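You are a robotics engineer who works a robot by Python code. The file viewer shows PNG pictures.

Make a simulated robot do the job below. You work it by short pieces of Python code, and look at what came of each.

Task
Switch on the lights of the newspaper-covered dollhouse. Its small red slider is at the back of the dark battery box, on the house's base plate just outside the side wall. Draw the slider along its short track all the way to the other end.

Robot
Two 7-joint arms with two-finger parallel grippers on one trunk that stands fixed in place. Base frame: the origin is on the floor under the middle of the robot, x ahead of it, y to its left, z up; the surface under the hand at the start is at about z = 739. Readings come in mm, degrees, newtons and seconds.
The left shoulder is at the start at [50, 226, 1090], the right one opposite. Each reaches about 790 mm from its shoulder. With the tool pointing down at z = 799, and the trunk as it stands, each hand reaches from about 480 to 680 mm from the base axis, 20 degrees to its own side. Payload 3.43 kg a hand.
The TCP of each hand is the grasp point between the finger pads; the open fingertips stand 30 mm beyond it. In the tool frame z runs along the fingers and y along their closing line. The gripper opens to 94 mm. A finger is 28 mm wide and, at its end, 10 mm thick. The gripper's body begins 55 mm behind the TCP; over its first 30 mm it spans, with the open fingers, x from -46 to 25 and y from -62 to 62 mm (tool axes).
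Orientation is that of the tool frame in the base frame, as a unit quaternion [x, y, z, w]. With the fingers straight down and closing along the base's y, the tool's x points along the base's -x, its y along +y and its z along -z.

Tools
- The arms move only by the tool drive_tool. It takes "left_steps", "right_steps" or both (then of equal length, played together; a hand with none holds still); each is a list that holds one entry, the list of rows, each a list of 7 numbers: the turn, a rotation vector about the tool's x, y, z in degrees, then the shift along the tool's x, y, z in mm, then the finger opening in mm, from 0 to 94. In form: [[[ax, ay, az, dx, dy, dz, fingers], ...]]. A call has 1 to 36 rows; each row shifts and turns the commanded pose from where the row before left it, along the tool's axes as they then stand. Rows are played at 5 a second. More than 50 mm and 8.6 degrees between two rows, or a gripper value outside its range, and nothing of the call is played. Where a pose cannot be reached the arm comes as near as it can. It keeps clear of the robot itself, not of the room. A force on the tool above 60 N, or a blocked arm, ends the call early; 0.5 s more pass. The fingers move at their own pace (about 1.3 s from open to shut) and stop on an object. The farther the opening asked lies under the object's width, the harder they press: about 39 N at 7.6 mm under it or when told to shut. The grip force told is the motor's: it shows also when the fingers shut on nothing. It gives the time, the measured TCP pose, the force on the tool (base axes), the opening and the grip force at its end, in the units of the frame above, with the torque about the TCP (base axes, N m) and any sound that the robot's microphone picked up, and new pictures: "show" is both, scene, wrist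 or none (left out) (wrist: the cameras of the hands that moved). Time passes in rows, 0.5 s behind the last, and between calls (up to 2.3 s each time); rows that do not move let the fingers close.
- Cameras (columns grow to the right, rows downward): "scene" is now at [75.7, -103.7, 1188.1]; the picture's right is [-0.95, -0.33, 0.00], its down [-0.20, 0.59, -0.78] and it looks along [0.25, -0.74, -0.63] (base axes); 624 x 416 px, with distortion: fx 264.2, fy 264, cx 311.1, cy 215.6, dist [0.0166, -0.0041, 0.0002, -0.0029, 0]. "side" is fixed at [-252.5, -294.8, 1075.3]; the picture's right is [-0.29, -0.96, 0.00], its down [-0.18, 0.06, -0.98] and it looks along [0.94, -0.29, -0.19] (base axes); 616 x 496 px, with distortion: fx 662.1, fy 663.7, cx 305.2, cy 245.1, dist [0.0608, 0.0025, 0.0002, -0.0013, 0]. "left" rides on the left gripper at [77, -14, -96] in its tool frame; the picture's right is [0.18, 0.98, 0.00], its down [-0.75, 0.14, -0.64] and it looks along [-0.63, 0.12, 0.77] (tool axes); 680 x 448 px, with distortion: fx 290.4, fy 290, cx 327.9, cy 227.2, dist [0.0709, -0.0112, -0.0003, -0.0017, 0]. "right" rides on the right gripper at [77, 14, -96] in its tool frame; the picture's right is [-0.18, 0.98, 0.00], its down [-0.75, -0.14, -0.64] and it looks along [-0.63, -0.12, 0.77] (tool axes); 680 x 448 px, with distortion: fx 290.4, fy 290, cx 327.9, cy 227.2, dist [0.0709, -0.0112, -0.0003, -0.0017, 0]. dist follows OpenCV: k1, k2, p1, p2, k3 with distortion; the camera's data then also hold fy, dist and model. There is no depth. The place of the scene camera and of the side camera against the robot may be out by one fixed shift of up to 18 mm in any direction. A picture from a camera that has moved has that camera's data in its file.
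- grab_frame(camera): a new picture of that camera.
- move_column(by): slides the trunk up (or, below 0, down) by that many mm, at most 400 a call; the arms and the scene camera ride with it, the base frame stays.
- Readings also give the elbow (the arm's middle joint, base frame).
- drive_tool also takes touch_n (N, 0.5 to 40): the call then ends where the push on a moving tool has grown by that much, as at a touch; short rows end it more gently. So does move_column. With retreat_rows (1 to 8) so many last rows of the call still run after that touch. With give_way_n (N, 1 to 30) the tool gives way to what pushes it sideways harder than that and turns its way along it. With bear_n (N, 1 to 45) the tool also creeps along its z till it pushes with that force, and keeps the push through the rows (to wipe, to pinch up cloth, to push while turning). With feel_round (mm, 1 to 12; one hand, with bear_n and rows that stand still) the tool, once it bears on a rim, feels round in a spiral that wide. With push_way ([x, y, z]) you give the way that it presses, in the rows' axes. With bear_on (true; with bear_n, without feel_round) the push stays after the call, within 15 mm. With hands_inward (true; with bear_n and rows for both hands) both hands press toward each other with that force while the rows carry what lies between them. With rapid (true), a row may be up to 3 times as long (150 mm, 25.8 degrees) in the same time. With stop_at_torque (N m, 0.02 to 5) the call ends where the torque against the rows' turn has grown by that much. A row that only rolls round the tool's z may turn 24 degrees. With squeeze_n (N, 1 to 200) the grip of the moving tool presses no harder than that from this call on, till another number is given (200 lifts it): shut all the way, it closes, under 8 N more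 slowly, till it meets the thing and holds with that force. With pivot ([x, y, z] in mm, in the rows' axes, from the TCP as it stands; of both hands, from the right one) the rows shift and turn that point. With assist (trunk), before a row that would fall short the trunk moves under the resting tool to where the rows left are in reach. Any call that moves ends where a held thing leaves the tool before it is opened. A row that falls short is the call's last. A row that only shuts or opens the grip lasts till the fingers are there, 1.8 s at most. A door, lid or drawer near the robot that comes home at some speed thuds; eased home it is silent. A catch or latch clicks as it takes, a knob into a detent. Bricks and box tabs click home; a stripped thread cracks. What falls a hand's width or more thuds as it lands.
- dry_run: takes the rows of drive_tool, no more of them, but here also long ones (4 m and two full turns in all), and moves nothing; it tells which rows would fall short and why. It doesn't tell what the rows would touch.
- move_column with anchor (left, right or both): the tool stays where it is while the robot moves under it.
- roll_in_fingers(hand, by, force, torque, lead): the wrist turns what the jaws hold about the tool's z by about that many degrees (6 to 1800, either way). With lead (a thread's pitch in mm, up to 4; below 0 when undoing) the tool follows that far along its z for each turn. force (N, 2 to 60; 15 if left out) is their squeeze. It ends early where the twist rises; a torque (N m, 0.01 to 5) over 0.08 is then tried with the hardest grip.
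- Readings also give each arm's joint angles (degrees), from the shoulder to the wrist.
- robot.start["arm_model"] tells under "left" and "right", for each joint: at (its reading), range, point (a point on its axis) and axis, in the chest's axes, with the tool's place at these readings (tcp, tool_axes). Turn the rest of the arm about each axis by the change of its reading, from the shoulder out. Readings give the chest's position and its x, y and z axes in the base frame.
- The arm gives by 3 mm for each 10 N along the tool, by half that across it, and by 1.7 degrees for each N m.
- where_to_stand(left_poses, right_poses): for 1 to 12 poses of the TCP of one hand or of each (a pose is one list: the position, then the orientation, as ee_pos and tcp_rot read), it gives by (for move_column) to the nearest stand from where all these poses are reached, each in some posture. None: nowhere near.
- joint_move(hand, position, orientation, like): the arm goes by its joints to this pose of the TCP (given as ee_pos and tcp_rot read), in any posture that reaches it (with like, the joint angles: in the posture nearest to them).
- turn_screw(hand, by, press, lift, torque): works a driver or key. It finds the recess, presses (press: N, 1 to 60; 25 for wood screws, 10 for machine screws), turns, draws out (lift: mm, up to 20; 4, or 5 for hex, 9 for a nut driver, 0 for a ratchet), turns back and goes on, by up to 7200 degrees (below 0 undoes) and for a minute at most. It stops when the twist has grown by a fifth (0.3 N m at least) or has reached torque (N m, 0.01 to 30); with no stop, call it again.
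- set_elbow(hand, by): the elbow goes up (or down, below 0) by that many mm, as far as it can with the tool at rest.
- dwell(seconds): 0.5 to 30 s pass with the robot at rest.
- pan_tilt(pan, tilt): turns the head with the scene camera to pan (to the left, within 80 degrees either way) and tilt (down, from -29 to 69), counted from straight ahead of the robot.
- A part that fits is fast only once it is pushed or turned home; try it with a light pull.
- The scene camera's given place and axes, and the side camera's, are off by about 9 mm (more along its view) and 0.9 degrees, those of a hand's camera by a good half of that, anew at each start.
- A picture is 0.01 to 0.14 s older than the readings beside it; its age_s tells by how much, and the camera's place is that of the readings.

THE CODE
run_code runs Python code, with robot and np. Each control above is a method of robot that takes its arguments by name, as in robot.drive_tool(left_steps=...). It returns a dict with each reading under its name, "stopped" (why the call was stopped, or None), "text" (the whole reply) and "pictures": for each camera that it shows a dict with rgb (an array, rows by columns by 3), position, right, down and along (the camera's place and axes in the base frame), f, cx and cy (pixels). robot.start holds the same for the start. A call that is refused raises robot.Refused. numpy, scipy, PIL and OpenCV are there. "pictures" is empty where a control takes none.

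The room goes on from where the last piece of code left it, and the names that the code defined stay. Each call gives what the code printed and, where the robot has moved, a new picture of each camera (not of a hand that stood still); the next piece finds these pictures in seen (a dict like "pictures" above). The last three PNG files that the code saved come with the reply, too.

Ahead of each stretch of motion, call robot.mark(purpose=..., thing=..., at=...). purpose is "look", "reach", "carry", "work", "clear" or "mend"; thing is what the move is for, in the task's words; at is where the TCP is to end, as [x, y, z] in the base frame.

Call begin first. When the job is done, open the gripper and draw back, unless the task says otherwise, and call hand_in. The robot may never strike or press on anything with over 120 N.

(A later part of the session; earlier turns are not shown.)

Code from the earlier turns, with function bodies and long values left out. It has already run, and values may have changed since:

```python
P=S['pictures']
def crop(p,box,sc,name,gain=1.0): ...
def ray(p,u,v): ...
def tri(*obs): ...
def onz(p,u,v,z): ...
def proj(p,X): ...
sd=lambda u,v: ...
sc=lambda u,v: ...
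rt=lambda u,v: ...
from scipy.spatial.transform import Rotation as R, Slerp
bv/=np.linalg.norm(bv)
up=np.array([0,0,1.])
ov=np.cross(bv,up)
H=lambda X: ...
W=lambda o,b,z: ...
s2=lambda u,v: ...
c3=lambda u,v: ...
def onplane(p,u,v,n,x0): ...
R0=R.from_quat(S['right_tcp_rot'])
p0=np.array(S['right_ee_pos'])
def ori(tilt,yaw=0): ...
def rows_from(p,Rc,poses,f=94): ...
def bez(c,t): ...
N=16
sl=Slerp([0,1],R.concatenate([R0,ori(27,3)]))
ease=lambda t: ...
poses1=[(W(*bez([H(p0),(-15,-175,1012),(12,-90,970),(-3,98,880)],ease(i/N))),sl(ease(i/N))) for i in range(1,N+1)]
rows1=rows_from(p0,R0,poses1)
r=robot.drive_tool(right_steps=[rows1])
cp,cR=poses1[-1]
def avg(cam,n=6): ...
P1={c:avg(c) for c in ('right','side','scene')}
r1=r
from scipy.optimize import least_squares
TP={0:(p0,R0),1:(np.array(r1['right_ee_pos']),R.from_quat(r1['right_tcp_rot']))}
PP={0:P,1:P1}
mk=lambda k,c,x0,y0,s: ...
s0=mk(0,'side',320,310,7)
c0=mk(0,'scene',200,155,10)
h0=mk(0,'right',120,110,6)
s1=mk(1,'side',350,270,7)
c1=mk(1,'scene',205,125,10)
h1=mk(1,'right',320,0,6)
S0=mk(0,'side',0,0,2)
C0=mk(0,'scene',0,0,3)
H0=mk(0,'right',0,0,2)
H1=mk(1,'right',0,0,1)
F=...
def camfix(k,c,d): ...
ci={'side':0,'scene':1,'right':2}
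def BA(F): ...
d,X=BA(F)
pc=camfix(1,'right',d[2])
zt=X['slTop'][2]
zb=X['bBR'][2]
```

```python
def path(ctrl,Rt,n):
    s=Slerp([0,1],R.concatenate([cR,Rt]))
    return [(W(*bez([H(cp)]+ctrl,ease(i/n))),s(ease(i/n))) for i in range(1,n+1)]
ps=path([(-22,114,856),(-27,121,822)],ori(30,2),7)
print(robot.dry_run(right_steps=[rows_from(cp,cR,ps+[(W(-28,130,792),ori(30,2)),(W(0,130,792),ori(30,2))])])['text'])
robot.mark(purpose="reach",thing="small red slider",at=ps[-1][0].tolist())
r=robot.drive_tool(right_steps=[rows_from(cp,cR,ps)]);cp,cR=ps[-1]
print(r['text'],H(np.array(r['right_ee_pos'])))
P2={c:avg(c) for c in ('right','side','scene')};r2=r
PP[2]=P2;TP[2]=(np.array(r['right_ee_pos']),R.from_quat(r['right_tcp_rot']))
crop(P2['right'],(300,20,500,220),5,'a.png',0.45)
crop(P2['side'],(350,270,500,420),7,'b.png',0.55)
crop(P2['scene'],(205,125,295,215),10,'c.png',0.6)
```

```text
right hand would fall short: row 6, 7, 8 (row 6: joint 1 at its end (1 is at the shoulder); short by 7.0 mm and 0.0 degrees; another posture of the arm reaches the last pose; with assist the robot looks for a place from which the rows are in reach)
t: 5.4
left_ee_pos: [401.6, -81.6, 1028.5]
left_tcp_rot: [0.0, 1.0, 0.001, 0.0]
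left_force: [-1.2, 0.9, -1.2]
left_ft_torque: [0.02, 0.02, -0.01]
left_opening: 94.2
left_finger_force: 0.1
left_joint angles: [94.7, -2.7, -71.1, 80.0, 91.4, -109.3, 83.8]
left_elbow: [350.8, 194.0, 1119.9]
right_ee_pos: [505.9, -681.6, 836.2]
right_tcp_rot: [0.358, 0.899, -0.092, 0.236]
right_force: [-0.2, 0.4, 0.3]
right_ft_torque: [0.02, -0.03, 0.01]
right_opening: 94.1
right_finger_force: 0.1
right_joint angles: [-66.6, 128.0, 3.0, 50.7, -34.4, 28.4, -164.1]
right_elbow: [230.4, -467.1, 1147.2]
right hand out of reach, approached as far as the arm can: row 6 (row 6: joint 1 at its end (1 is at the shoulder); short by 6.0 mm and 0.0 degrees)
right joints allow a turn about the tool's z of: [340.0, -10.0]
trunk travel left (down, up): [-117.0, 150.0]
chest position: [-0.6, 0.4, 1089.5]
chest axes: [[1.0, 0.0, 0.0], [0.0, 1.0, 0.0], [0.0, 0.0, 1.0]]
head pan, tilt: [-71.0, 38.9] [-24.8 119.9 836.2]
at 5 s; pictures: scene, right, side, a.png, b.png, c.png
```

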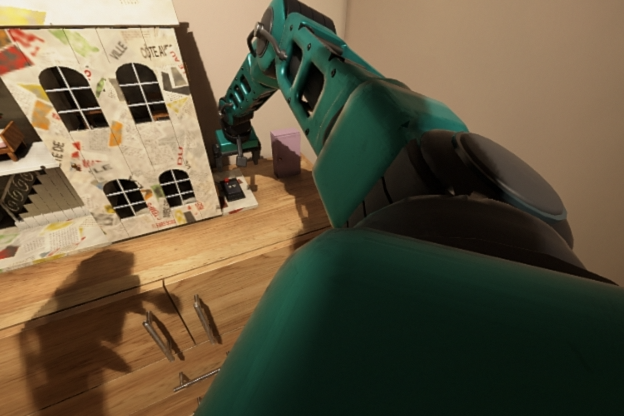

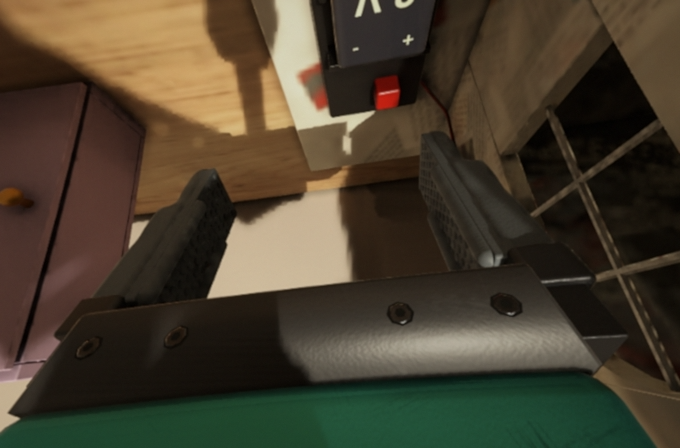

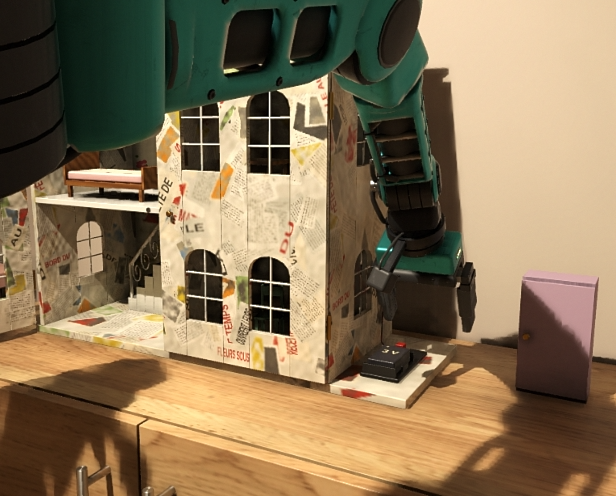

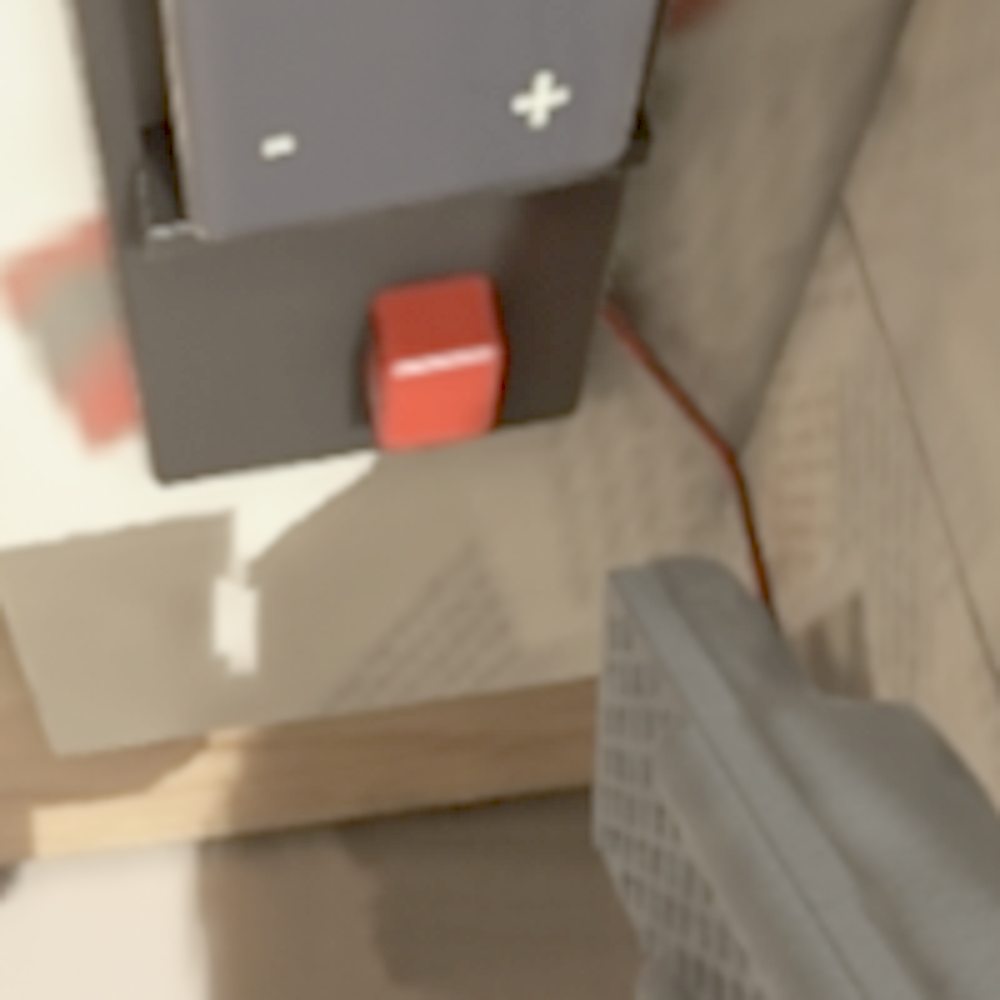

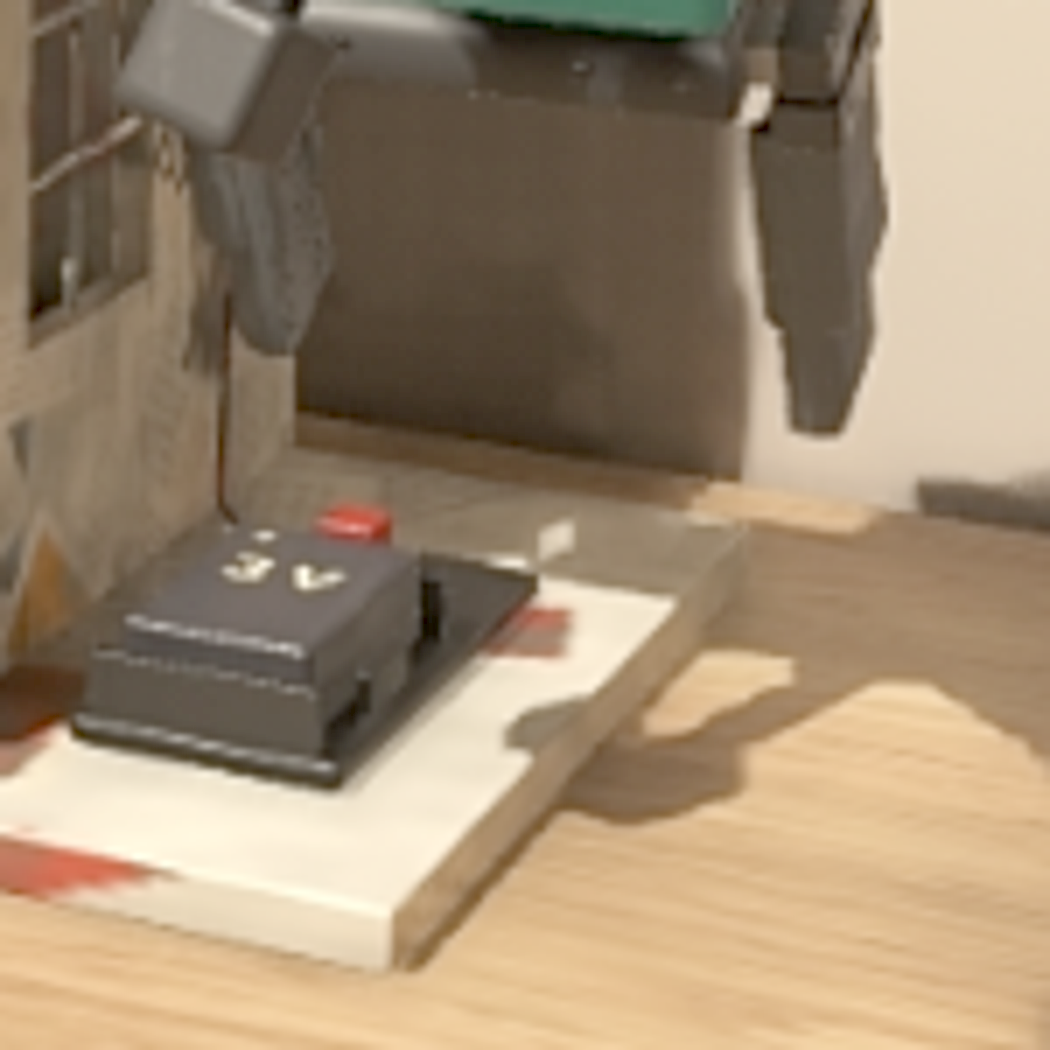

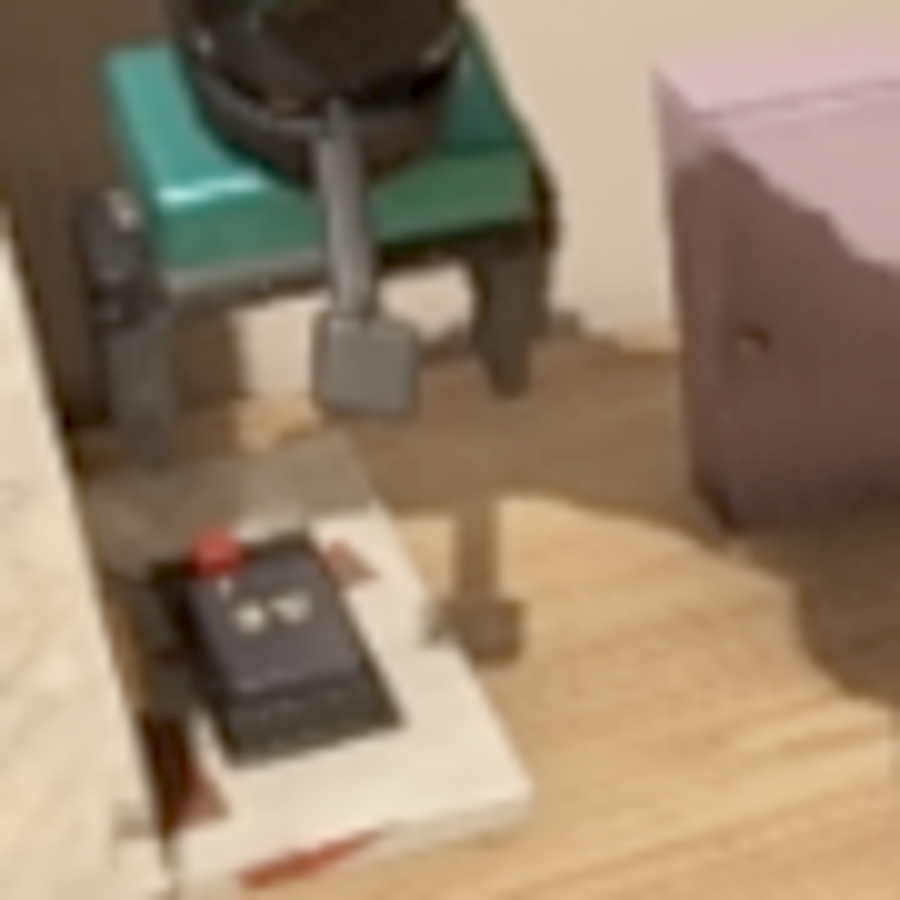

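```python
s2=mk(2,'side',350,270,7);c2=mk(2,'scene',205,125,10);h2=mk(2,'right',300,20,5);H2=mk(2,'right',0,0,1)
F2={k:list(v) for k,v in F.items()}
for n,o in dict(BR=h2(57,755),bBR=h2(160,484),bBL=h2(575,411),plus=h2(540,99),slTop=h2(441,399),slFront=h2(444,360),wire=h2(735,460),knob=H2(8,197),cabFL=H2(87,82)).items():F2[n].append(o)
F2['minus']=[h1(428,142),h2(278,146)]
F2['slBot']=[h1(533,321),h2(433,283)]
F2['T_in']+=[s2(275,355),c2(150,462)];F2['T_out']+=[s2(818,434),c2(511,395)]
d,X=BA(F2)
pc=camfix(2,'right',d[2])
zt=X['slTop'][2];zb=X['bBR'][2]
for n,px,z in [('top FO',(383,368),zt),('top FI',(503,350),zt),('top BO',(381,450),zt),('top BI',(494,432),zt),('bot FO',(372,293),zb),('bot FI',(490,275),zb),('batt BO',(208,240),X['plus'][2]),('batt BI',(625,160),X['plus'][2]),('edge',(72,0),zb),('wallbase',(735,455),X['BR'][2]),('wallbase2',(915,0),X['BR'][2])]:
    print(n,H(onz(pc,*h2(*px)[2:],z)))
cp,cR=TP[2]
print('tip corners',[H(cp+cR.apply(t)) for t in ([14,47,30],[-14,47,30],[14,57,30],[25,62,-55],[-46,62,-55])])
print('ori err',(ori(30,2).inv()*cR).as_rotvec(degrees=True))
print('proj tips',proj(pc,np.array([cp+cR.apply(t) for t in ([14,47,30],[-14,47,30],[14,-47,30],[-14,-47,30])])))
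for dd in [(25,0,0),(25,0,3),(25,-4,0),(0,0,-3),(0,5,0),(-4,0,0)]:
    ps=[(cp+(dd[0]*ov+dd[1]*bv+dd[2]*up)*i/10,cR) for i in range(1,11)]
    print(dd,robot.dry_run(right_steps=[rows_from(cp,cR,ps)])['text'])
```

```text
[[ 1.4  2.  -9.9 -0.4 -0.3  0.7]
 [ 1.5  4.9  1.4  0.1  0.4  0.2]
 [-4.6  0.7  2.3 -0.  -0.3 -0.4]] cost 17.676936157425597
FR [ -7.7   1.4 750.8]
BR [ -9.9 215.8 754. ]
bBR [-33.5 152.7 757.8]
bBL [-83.1 151.8 758.4]
bFR [-32.1  41.  757. ]
plus [-67.7  95.7 777.9]
slTop [-64.1 132.7 770.9]
slFront [-64.  127.4 770.9]
wire [-107.3  170.7  753.6]
knob [102.3 108.6 814.8]
cabFL [ 93.4 119.7 742.1]
hc [-106.1   -7.2  754.1]
T_in [13.4 51.6 29.3]
T_out [ 13.1 -52.8  29.5]
minus [-47.1  94.  779.7]
slBot [-63.8 125.3 763. ]
top FO [-57.8 126.9 770.9]
top FI [-69.7 127.3 770.9]
top BO [-58.  138.3 770.9]
top BI [-70.1 138.4 770.9]
bot FO [-58.6 130.2 757.8]
bot FI [-70.9 130.6 757.8]
batt BO [-41.2 102.7 777.9]
batt BI [-75.3 102.4 777.9]
edge [-32.3  95.7 757.8]
wallbase [-106.6  169.3  754. ]
wallbase2 [-107.3  113.1  754. ]
tip corners [array([-72. , 120.6, 803.4]), array([-72.8, 145. , 817.1]), array([-81.9, 120.2, 803.4]), array([-84.8,  68.9, 872.1]), array([-87. , 130.7, 906.9])]
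ori err [-0.2  0.7  0. ]
proj tips [[419.6 134.2]
 [417.8 187.5]
 [218.5 167.6]
 [240.6 213.4]]
(25, 0, 0) every row is in reach
(25, 0, 3) every row is in reach
(25, -4, 0) every row is in reach
(0, 0, -3) every row is in reach
(0, 5, 0) every row is in reach
(-4, 0, 0) every row is in reach
at 5 s; pictures: scene, side
```

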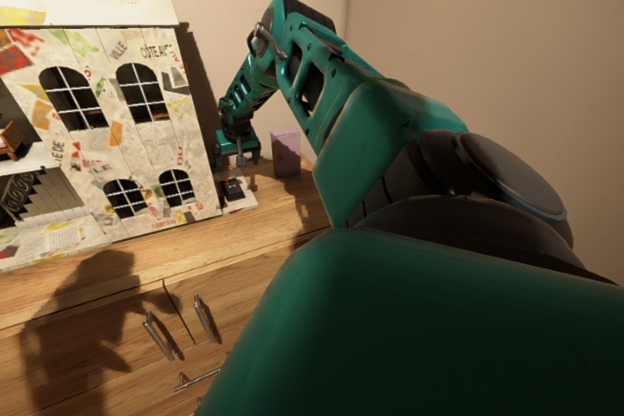

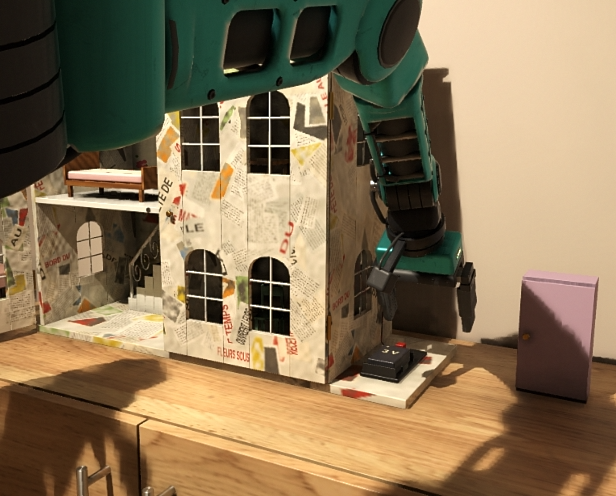

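```python
tgt=W(-27.5,126.5,795.5)
robot.mark(purpose="reach",thing="small red slider",at=tgt.tolist())
r=robot.move_column(by=-75,anchor="right")
print(r['text'],H(np.array(r['right_ee_pos'])))
cp,cR=np.array(r['right_ee_pos']),R.from_quat(r['right_tcp_rot'])
ps=path([(-27.5,126.5,822),(-27.5,126.5,812),(-27.5,126.5,795.5)],ori(30,2),8)
t=robot.dry_run(right_steps=[rows_from(cp,cR,ps+[(W(-27.5,130,790),ori(30,2)),(W(0,130,790),ori(30,2))])])['text'];print(t)
if t.startswith('every row') and r['stopped'] is None and np.linalg.norm(cp-TP[2][0])<8:
    r=robot.drive_tool(right_steps=[rows_from(cp,cR,ps)],touch_n=4);cp,cR=ps[-1]
    print(r['text'],H(np.array(r['right_ee_pos'])))
P3={c:avg(c) for c in ('right','side','scene')};r3=r
PP[3]=P3;TP[3]=(np.array(r['right_ee_pos']),R.from_quat(r['right_tcp_rot']))
crop(P3['right'],(300,60,500,260),5,'a.png',0.45)
crop(P3['side'],(350,270,500,420),7,'b.png',0.55)
crop(P3['scene'],(205,125,295,215),10,'c.png',0.6)
```

```text
t: 7.1
left_ee_pos: [401.8, -80.9, 953.4]
left_tcp_rot: [0.0, 1.0, 0.001, 0.0]
left_force: [-0.5, -0.5, -0.7]
left_ft_torque: [-0.01, 0.01, 0.0]
left_opening: 94.2
left_finger_force: 0.0
left_joint angles: [94.7, -2.6, -71.1, 80.0, 91.5, -109.2, 83.8]
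left_elbow: [351.3, 193.4, 1045.7]
right_ee_pos: [505.7, -681.1, 835.8]
right_tcp_rot: [0.359, 0.898, -0.092, 0.235]
right_force: [-0.3, 0.1, -0.7]
right_ft_torque: [0.05, 0.01, 0.01]
right_opening: 94.1
right_finger_force: 0.1
right_joint angles: [-52.5, 129.2, -3.4, 54.2, -37.0, 35.2, -163.2]
right_elbow: [215.5, -467.0, 1114.3]
trunk travel left (down, up): [-42.0, 225.0]
chest position: [0.7, -0.6, 1014.5]
chest axes: [[1.0, 0.0, -0.0001], [0.0, 1.0, 0.0], [0.0001, 0.0, 1.0]]
head pan, tilt: [-71.0, 39.0] [-25.  119.4 835.8]
every row is in reach
t: 9.2
left_ee_pos: [401.8, -81.0, 953.4]
left_tcp_rot: [0.0, 1.0, 0.0, 0.0]
left_force: [0.7, -0.1, 0.1]
left_ft_torque: [0.03, -0.02, 0.02]
left_opening: 94.2
left_finger_force: 0.0
left_joint angles: [94.8, -2.7, -71.1, 79.9, 91.6, -109.3, 83.8]
left_elbow: [351.3, 193.4, 1045.7]
right_ee_pos: [512.6, -682.2, 796.8]
right_tcp_rot: [0.358, 0.896, -0.096, 0.244]
right_force: [0.2, 0.5, -0.9]
right_ft_torque: [0.0, -0.04, 0.04]
right_opening: 94.1
right_finger_force: 0.2
right_joint angles: [-61.6, 127.7, 3.5, 50.9, -39.8, 31.7, -161.5]
right_elbow: [224.4, -466.2, 1085.8]
right joints allow a turn about the tool's z of: [360.0, -10.0]
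trunk travel left (down, up): [-42.0, 225.0]
chest position: [-0.1, -1.7, 1015.3]
chest axes: [[1.0, 0.0, -0.0001], [0.0, 1.0, 0.0001], [0.0001, -0.0001, 1.0]]
head pan, tilt: [-71.0, 38.9] [-29.1 125.  796.8]
at 9 s; pictures: scene, right, left, side, a.png, b.png, c.png
```

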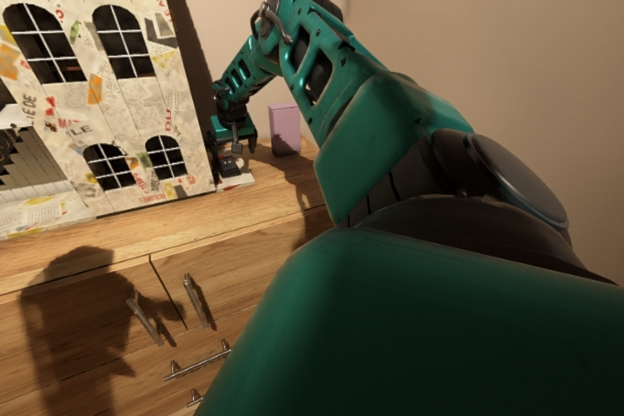

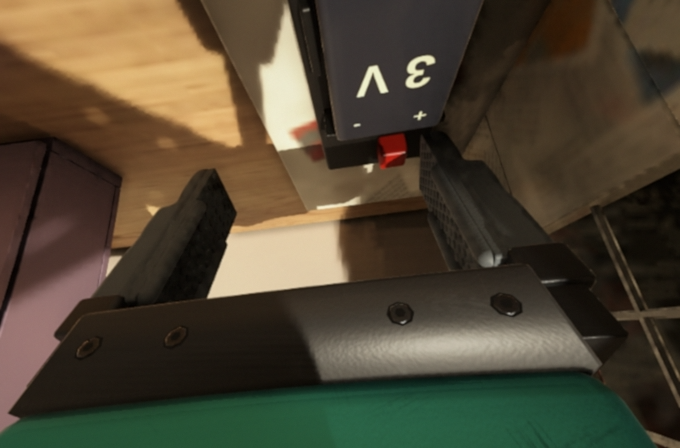

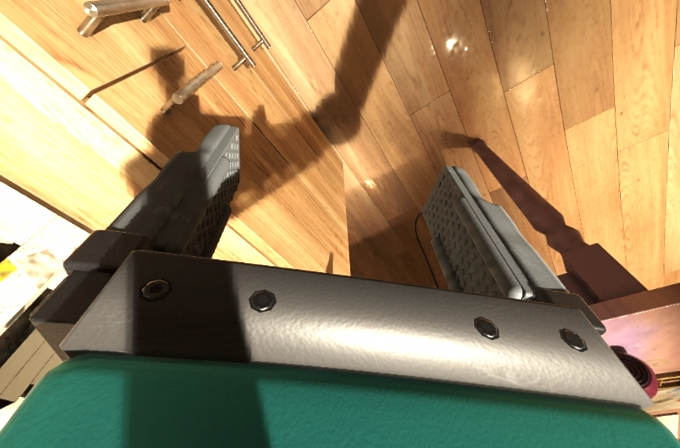

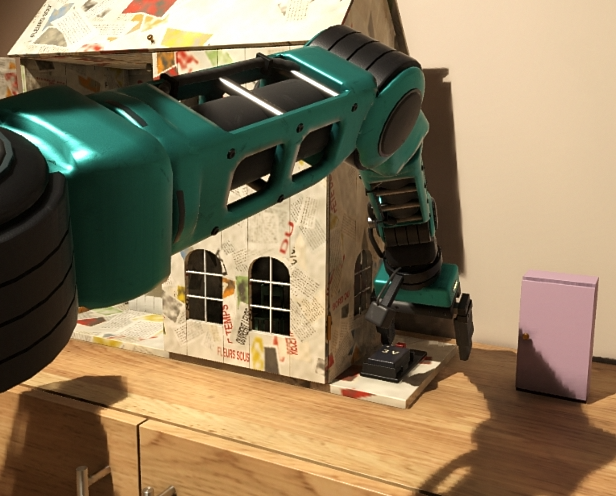

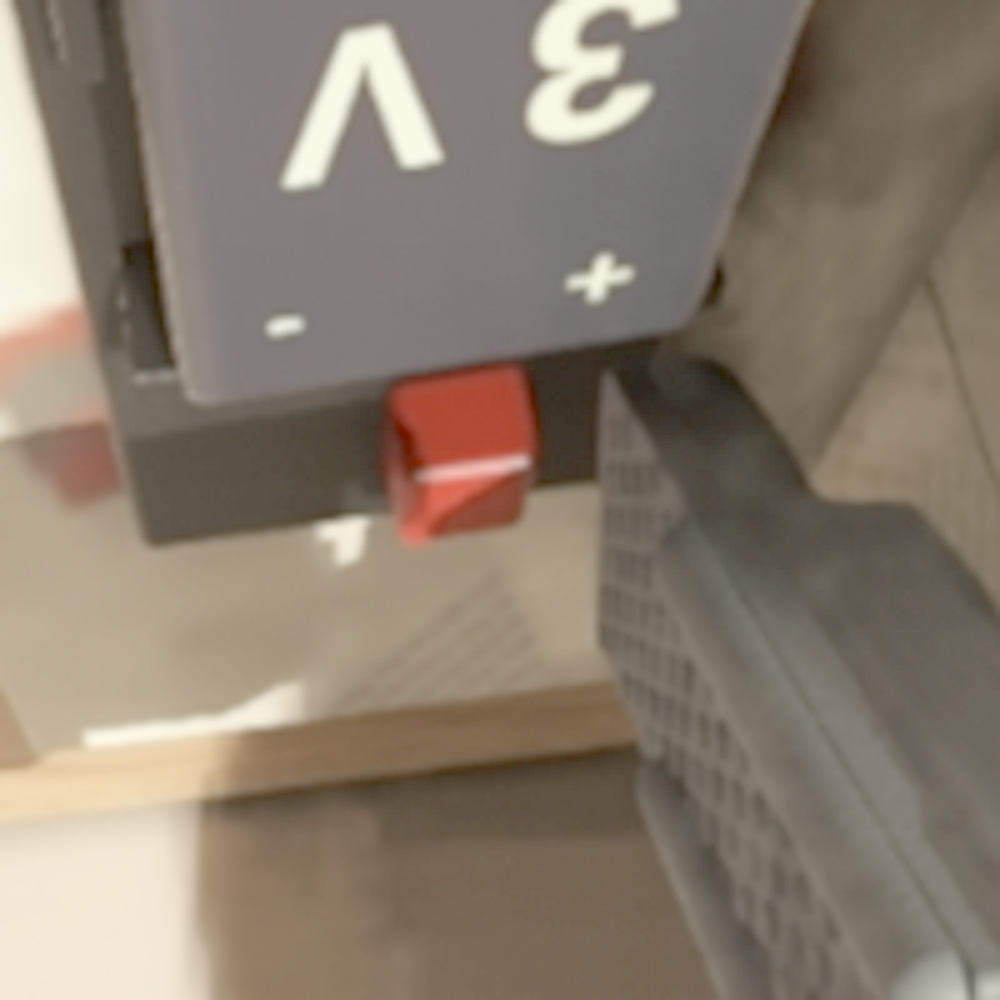

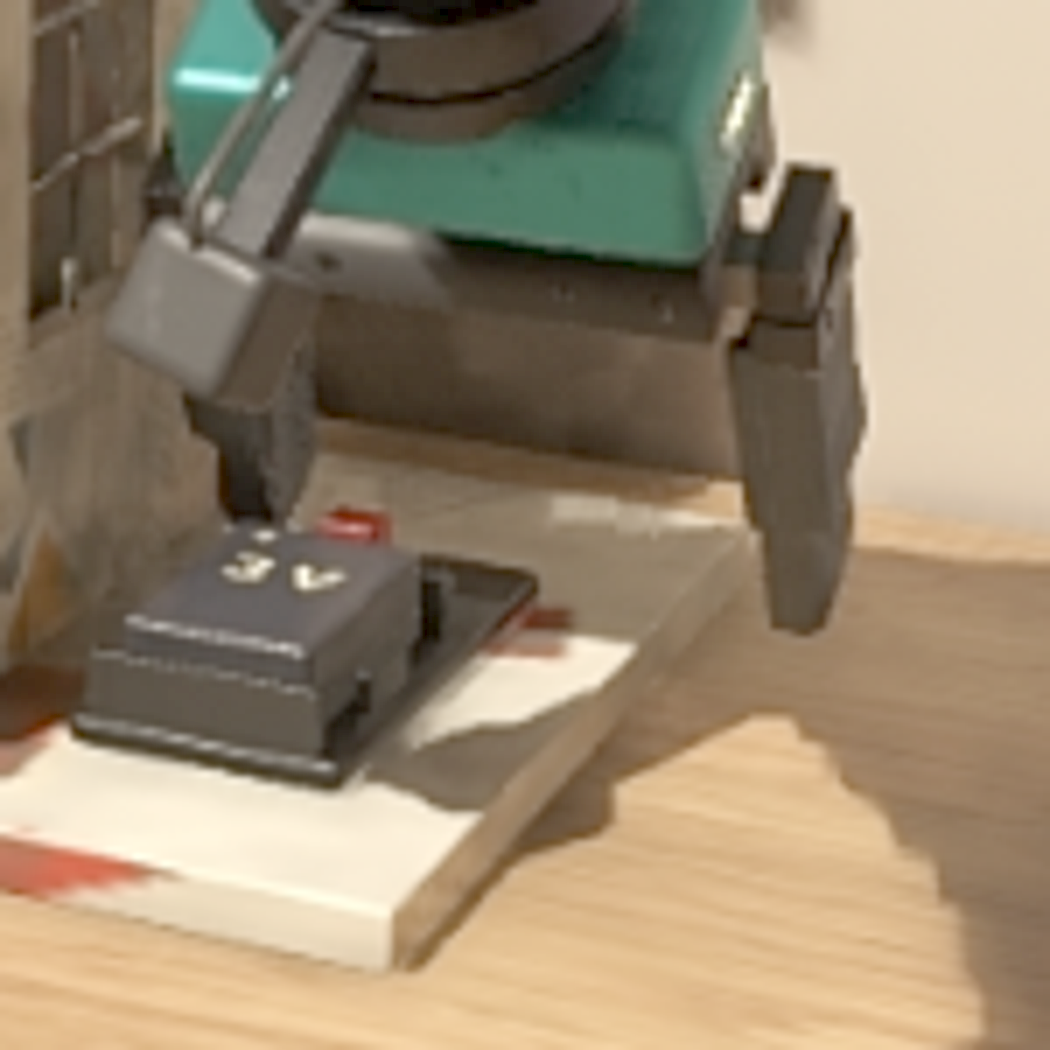

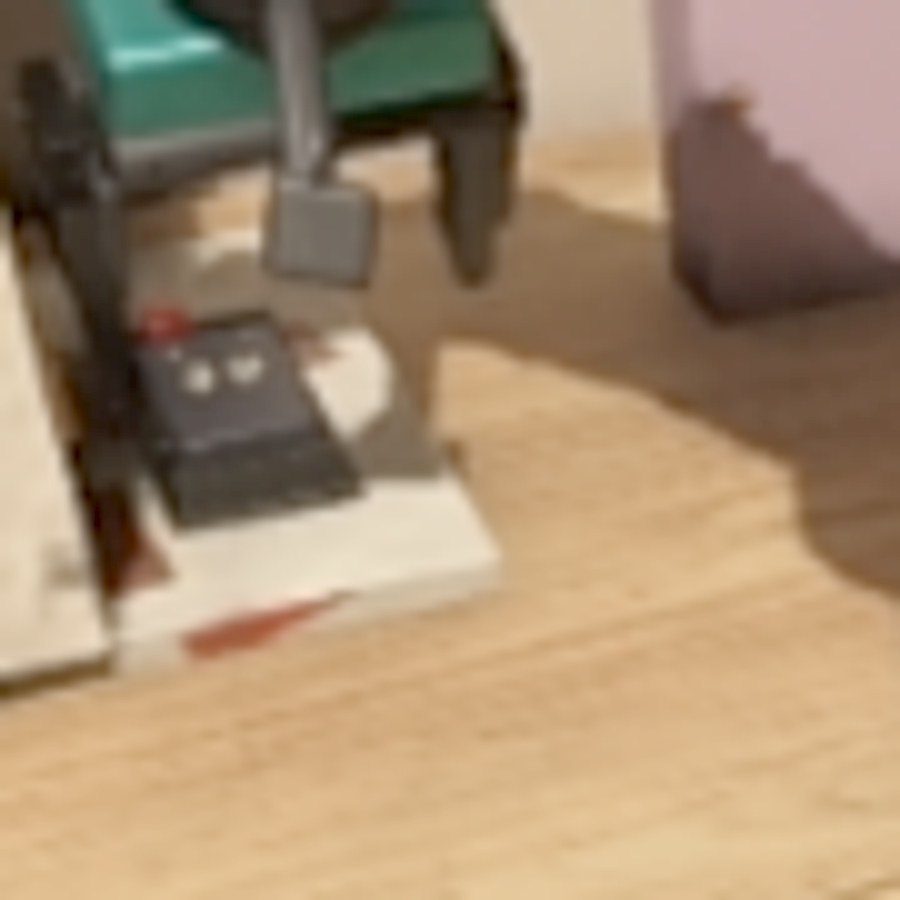

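```python
s3=mk(3,'side',350,270,7);c3=mk(3,'scene',205,125,10);h3=mk(3,'right',300,60,5);H3=mk(3,'right',0,0,1)
F3={k:list(v) for k,v in F2.items()}
for n,o in dict(BR=h3(40,750),bBR=h3(150,546),plus=h3(600,277),minus=h3(284,326),slTop=h3(468,499),slFront=h3(473,466),cabFL=H3(48,139)).items():F3[n].append(o)
F3['T_out']+=[s3(800,633),c3(473,287)]
F3['slTop'].append(c3(167,320));F3['FR'].append(c3(499,560));F3['bBR'].append(c3(270,316))
d,X=BA(F3)
a,Ra=TP[3]
print('tip corners',[H(a+Ra.apply(t)) for t in ([14,47,30],[-14,47,30],[14,57,30])])
pc=camfix(3,'right',d[2])
print('proj tips',proj(pc,np.array([a+Ra.apply(t) for t in ([14,47,30],[-14,47,30])])),h3(606,372),h3(598,640))
```

```text
[[ 1.8  2.  -9.7 -0.4 -0.3  0.7]
 [ 0.1  5.8  1.7  0.   0.3  0.3]
 [-4.3  0.4  1.8 -0.1 -0.5 -0.3]] cost 22.50138338112903
FR [ -7.7   1.9 750.5]
BR [ -9.9 217.8 753. ]
bBR [-33.6 153.2 758.1]
bBL [-83.4 152.6 758.3]
bFR [-32.2  41.6 756.9]
plus [-67.9  96.1 777.8]
slTop [-64.4 134.  770. ]
slFront [-64.4 128.7 770. ]
wire [-107.9  172.2  753. ]
knob [102.3 108.1 815.1]
cabFL [ 93.3 119.7 742.4]
hc [-106.4   -6.3  753.7]
T_in [13.1 51.6 29.4]
T_out [ 13.  -53.   29.5]
minus [-47.4  95.5 778. ]
slBot [-63.9 125.8 763. ]
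tip corners [array([-76.3, 126.5, 764. ]), array([-77.1, 150.6, 778.1]), array([-86.3, 126.1, 764. ])]
proj tips [[419.9 133.9]
 [418.1 187.6]] (3, 'right', 420.7, 133.9) (3, 'right', 419.1, 187.5)
at 9 s; pictures: none, as the robot has not moved
```

```python
st=[(2,1.2,-1.2),(2,1.2,-1.1),(2,.6,-.5)]+[(1.5,0,0)]*6+[(0.8,0,0)]*17
cs=np.cumsum(st,0)
ps=[(cp+c[0]*ov+c[1]*bv+c[2]*up,cR) for c in cs]
rw=rows_from(cp,cR,ps)
t=robot.dry_run(right_steps=[rw])['text'];print(t)
assert t.startswith('every row')
robot.mark(purpose="work",thing="small red slider",at=(cp+22*ov+3*bv-2.8*up).tolist())
r=robot.drive_tool(right_steps=[rw],touch_n=7)
print(r['text'],r['stopped'],H(np.array(r['right_ee_pos'])))
f=np.array(r['right_force']);print('force o,b,z',f@ov,f@bv,f[2])
P4={c:avg(c) for c in ('right','side','scene')};r4=r
crop(P4['right'],(300,60,500,260),5,'a.png',0.45)
crop(P4['side'],(350,270,500,420),7,'b.png',0.55)
```

```text
every row is in reach
t: 13.1
left_ee_pos: [401.8, -80.9, 953.4]
left_tcp_rot: [0.0, 1.0, 0.0, 0.0]
left_force: [-0.4, -0.2, -0.5]
left_ft_torque: [0.01, -0.01, 0.01]
left_opening: 94.2
left_finger_force: 0.2
left_joint angles: [94.8, -2.7, -71.1, 79.9, 91.6, -109.3, 83.8]
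left_elbow: [351.3, 193.4, 1045.7]
right_ee_pos: [502.0, -698.2, 793.3]
right_tcp_rot: [0.357, 0.897, -0.094, 0.243]
right_force: [0.2, 0.6, -1.1]
right_ft_torque: [0.03, -0.03, 0.01]
right_opening: 94.1
right_finger_force: 0.0
right_joint angles: [-62.8, 125.2, 5.7, 48.5, -39.3, 32.8, -165.1]
right_elbow: [214.5, -471.8, 1076.0]
right joints allow a turn about the tool's z of: [360.0, -10.0]
trunk travel left (down, up): [-42.0, 225.0]
chest position: [0.0, -1.6, 1015.3]
chest axes: [[1.0, 0.0, -0.0001], [0.0, 1.0, -0.0001], [0.0001, 0.0001, 1.0]]
head pan, tilt: [-71.0, 38.9]
heard: click
stopped in row 17 (right hand): the force on the tool changed by as much as was asked; the commanded pose now lies on the row's line, as far along as the tool got stopped in row 17 (right hand): the force on the tool changed by as much as was asked; the commanded pose now lies on the row's line, as far along as the tool got [-10.4 129.  793.3]
force o,b,z -0.563268226649261 -0.28762632850175024 -1.1
at 13 s; pictures: scene, right, side, a.png, b.png
```

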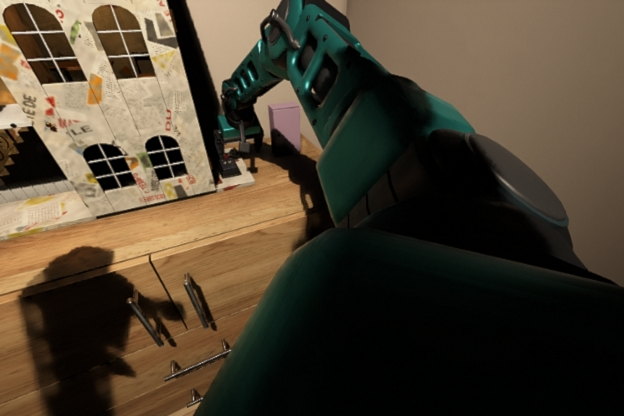

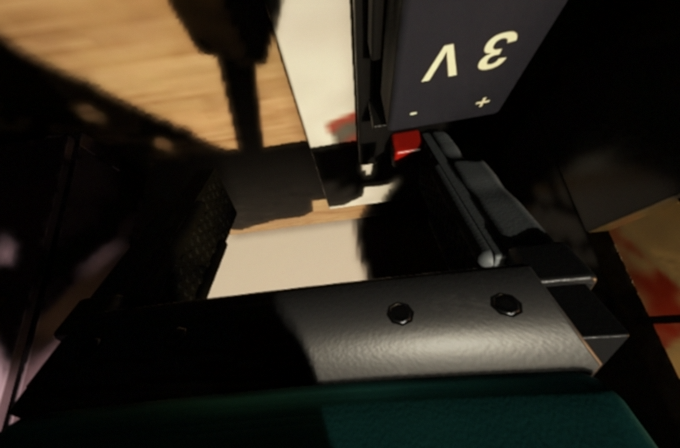

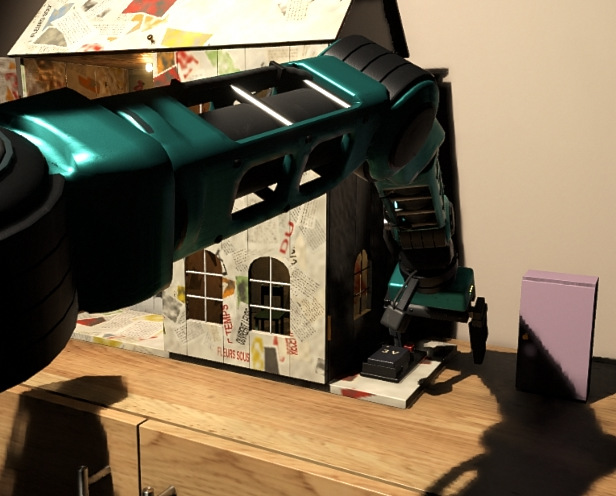

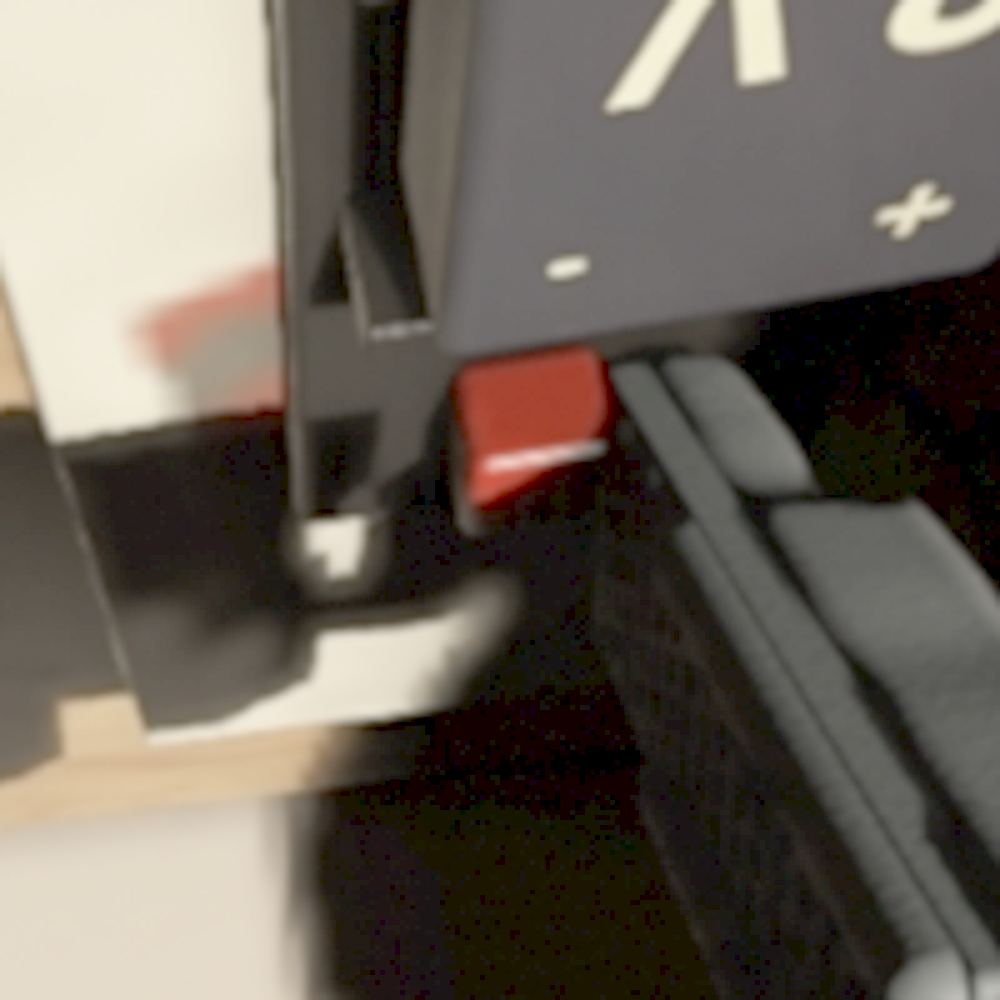

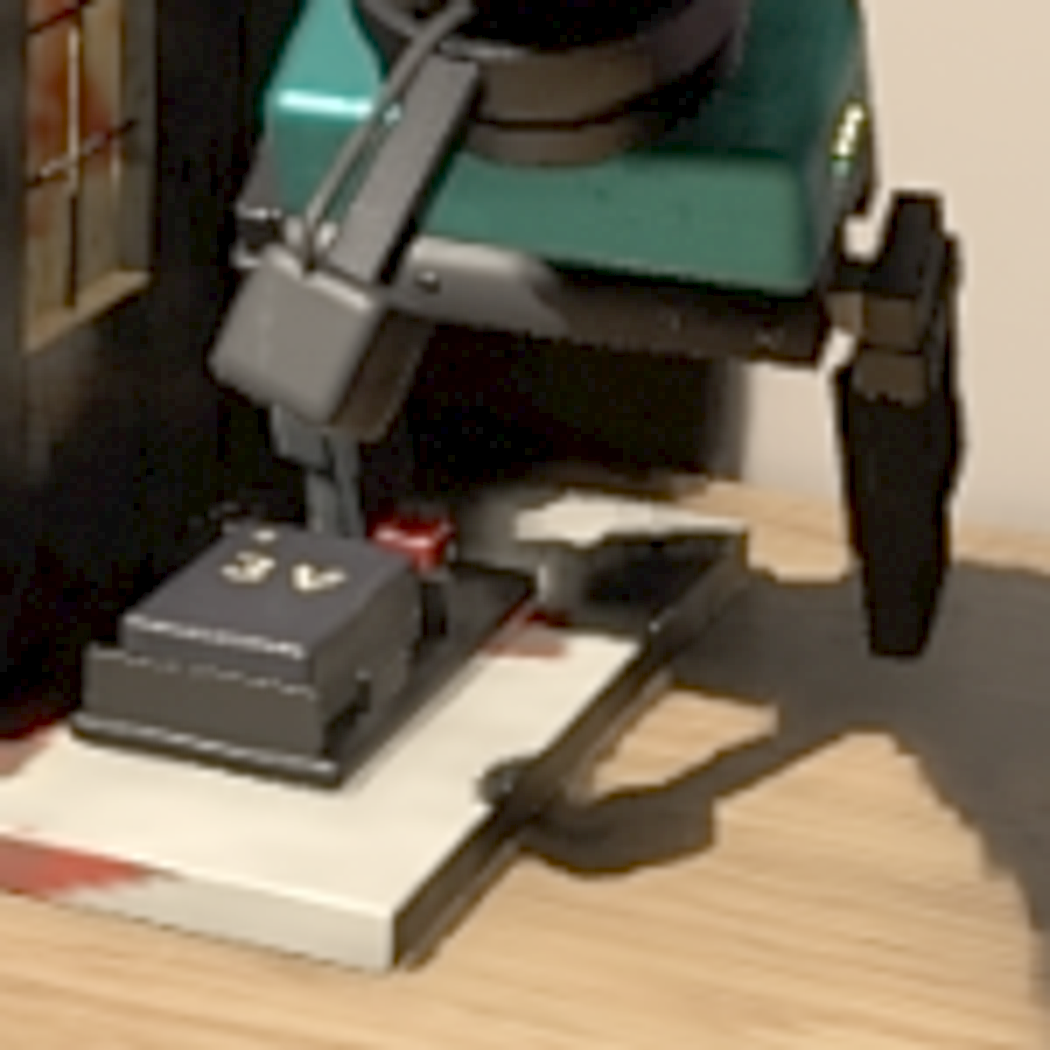

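```python
PP[4]=P4;TP[4]=(np.array(r['right_ee_pos']),R.from_quat(r['right_tcp_rot']))
h4=mk(4,'right',300,60,5);pc=camfix(4,'right',d[2])
print('slider',H(onplane(pc,*h4(545,456)[2:],bv,X['slFront'])),'was',H(X['slFront']))
print('minus',H(onplane(pc,*h4(567,268)[2:],bv,X['minus'])),'was',H(X['minus']))
print('shelf mid',H((X['bBR']+X['bBL'])/2))
cp,cR=TP[4];h=H(cp)
ps=path([h+[-6,0,12],h+[-4,-2,70],(0,70,900),(5,0,930)],ori(22,3),12)
rw=rows_from(cp,cR,ps);print(np.array([H(p) for p,_ in ps]))
print(robot.dry_run(right_steps=[rw])['text'])
```

```text
slider [-51.6 128.7 769.3] was [-64.4 128.7 770. ]
minus [-46.8  95.5 777.1] was [-47.4  95.5 778. ]
shelf mid [-58.5 152.9 758.2]
[[-11.5 128.9 796.5]
 [-12.5 128.4 802.6]
 [-13.1 126.9 812.3]
 [-13.  123.1 825.4]
 [-11.9 116.2 841. ]
 [ -9.8 105.4 857.8]
 [ -7.   90.6 874.5]
 [ -3.8  72.5 890. ]
 [ -0.7  52.4 903.6]
 [  1.9  32.3 914.9]
 [  3.8  14.2 923.7]
 [  5.    0.  930. ]]
every row is in reach
at 13 s; pictures: scene, side
```

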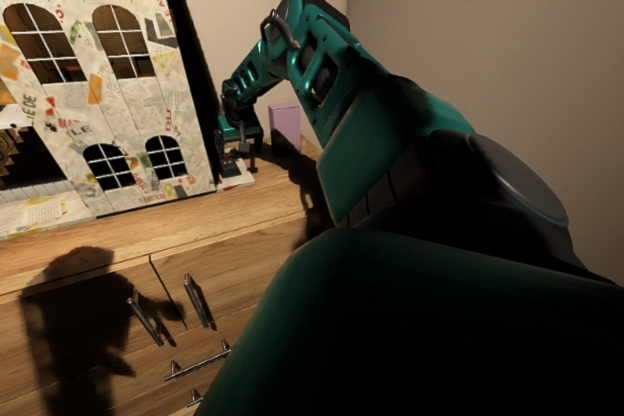

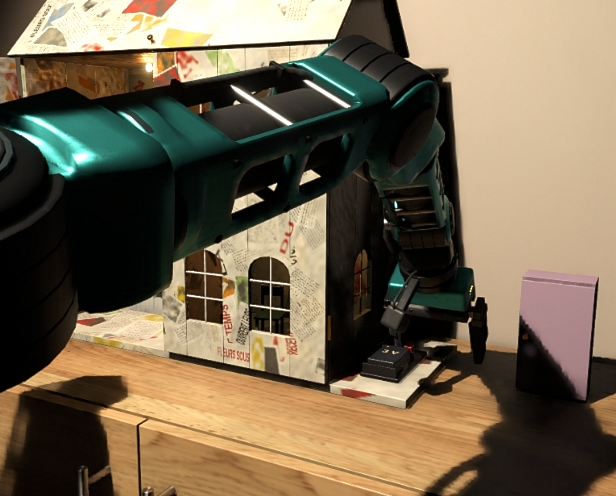

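```python
robot.mark(purpose="clear",thing="small red slider",at=ps[-1][0].tolist())
r=robot.drive_tool(right_steps=[rw]);print(r['text'])
P5={c:avg(c) for c in ('right','side','scene')}
crop(P5['side'],(350,270,500,420),7,'a.png',0.55)
crop(P5['right'],(300,20,460,180),6,'b.png',0.45)
```

```text
t: 15.9
left_ee_pos: [401.7, -81.1, 953.4]
left_tcp_rot: [0.0, 1.0, 0.0, 0.0]
left_force: [-0.5, -0.1, 0.2]
left_ft_torque: [-0.02, -0.02, -0.03]
left_opening: 94.2
left_finger_force: 0.1
left_joint angles: [94.7, -2.7, -71.1, 80.0, 91.5, -109.2, 83.8]
left_elbow: [351.3, 193.4, 1045.7]
right_ee_pos: [401.6, -616.2, 929.6]
right_tcp_rot: [0.354, 0.916, -0.071, 0.176]
right_force: [-0.9, -0.2, 0.0]
right_ft_torque: [-0.01, -0.01, -0.02]
right_opening: 94.1
right_finger_force: 0.1
right_joint angles: [-7.4, 130.8, -23.6, 86.3, -55.0, 48.2, -151.0]
right_elbow: [95.6, -459.4, 1204.0]
right joints allow a turn about the tool's z of: [340.0, -30.0]
trunk travel left (down, up): [-42.0, 225.0]
chest position: [0.0, -1.7, 1015.8]
chest axes: [[1.0, 0.0, -0.0002], [0.0, 1.0, 0.0001], [0.0002, -0.0001, 1.0]]
head pan, tilt: [-71.0, 38.9]
at 16 s; pictures: scene, right, side, a.png, b.png
```

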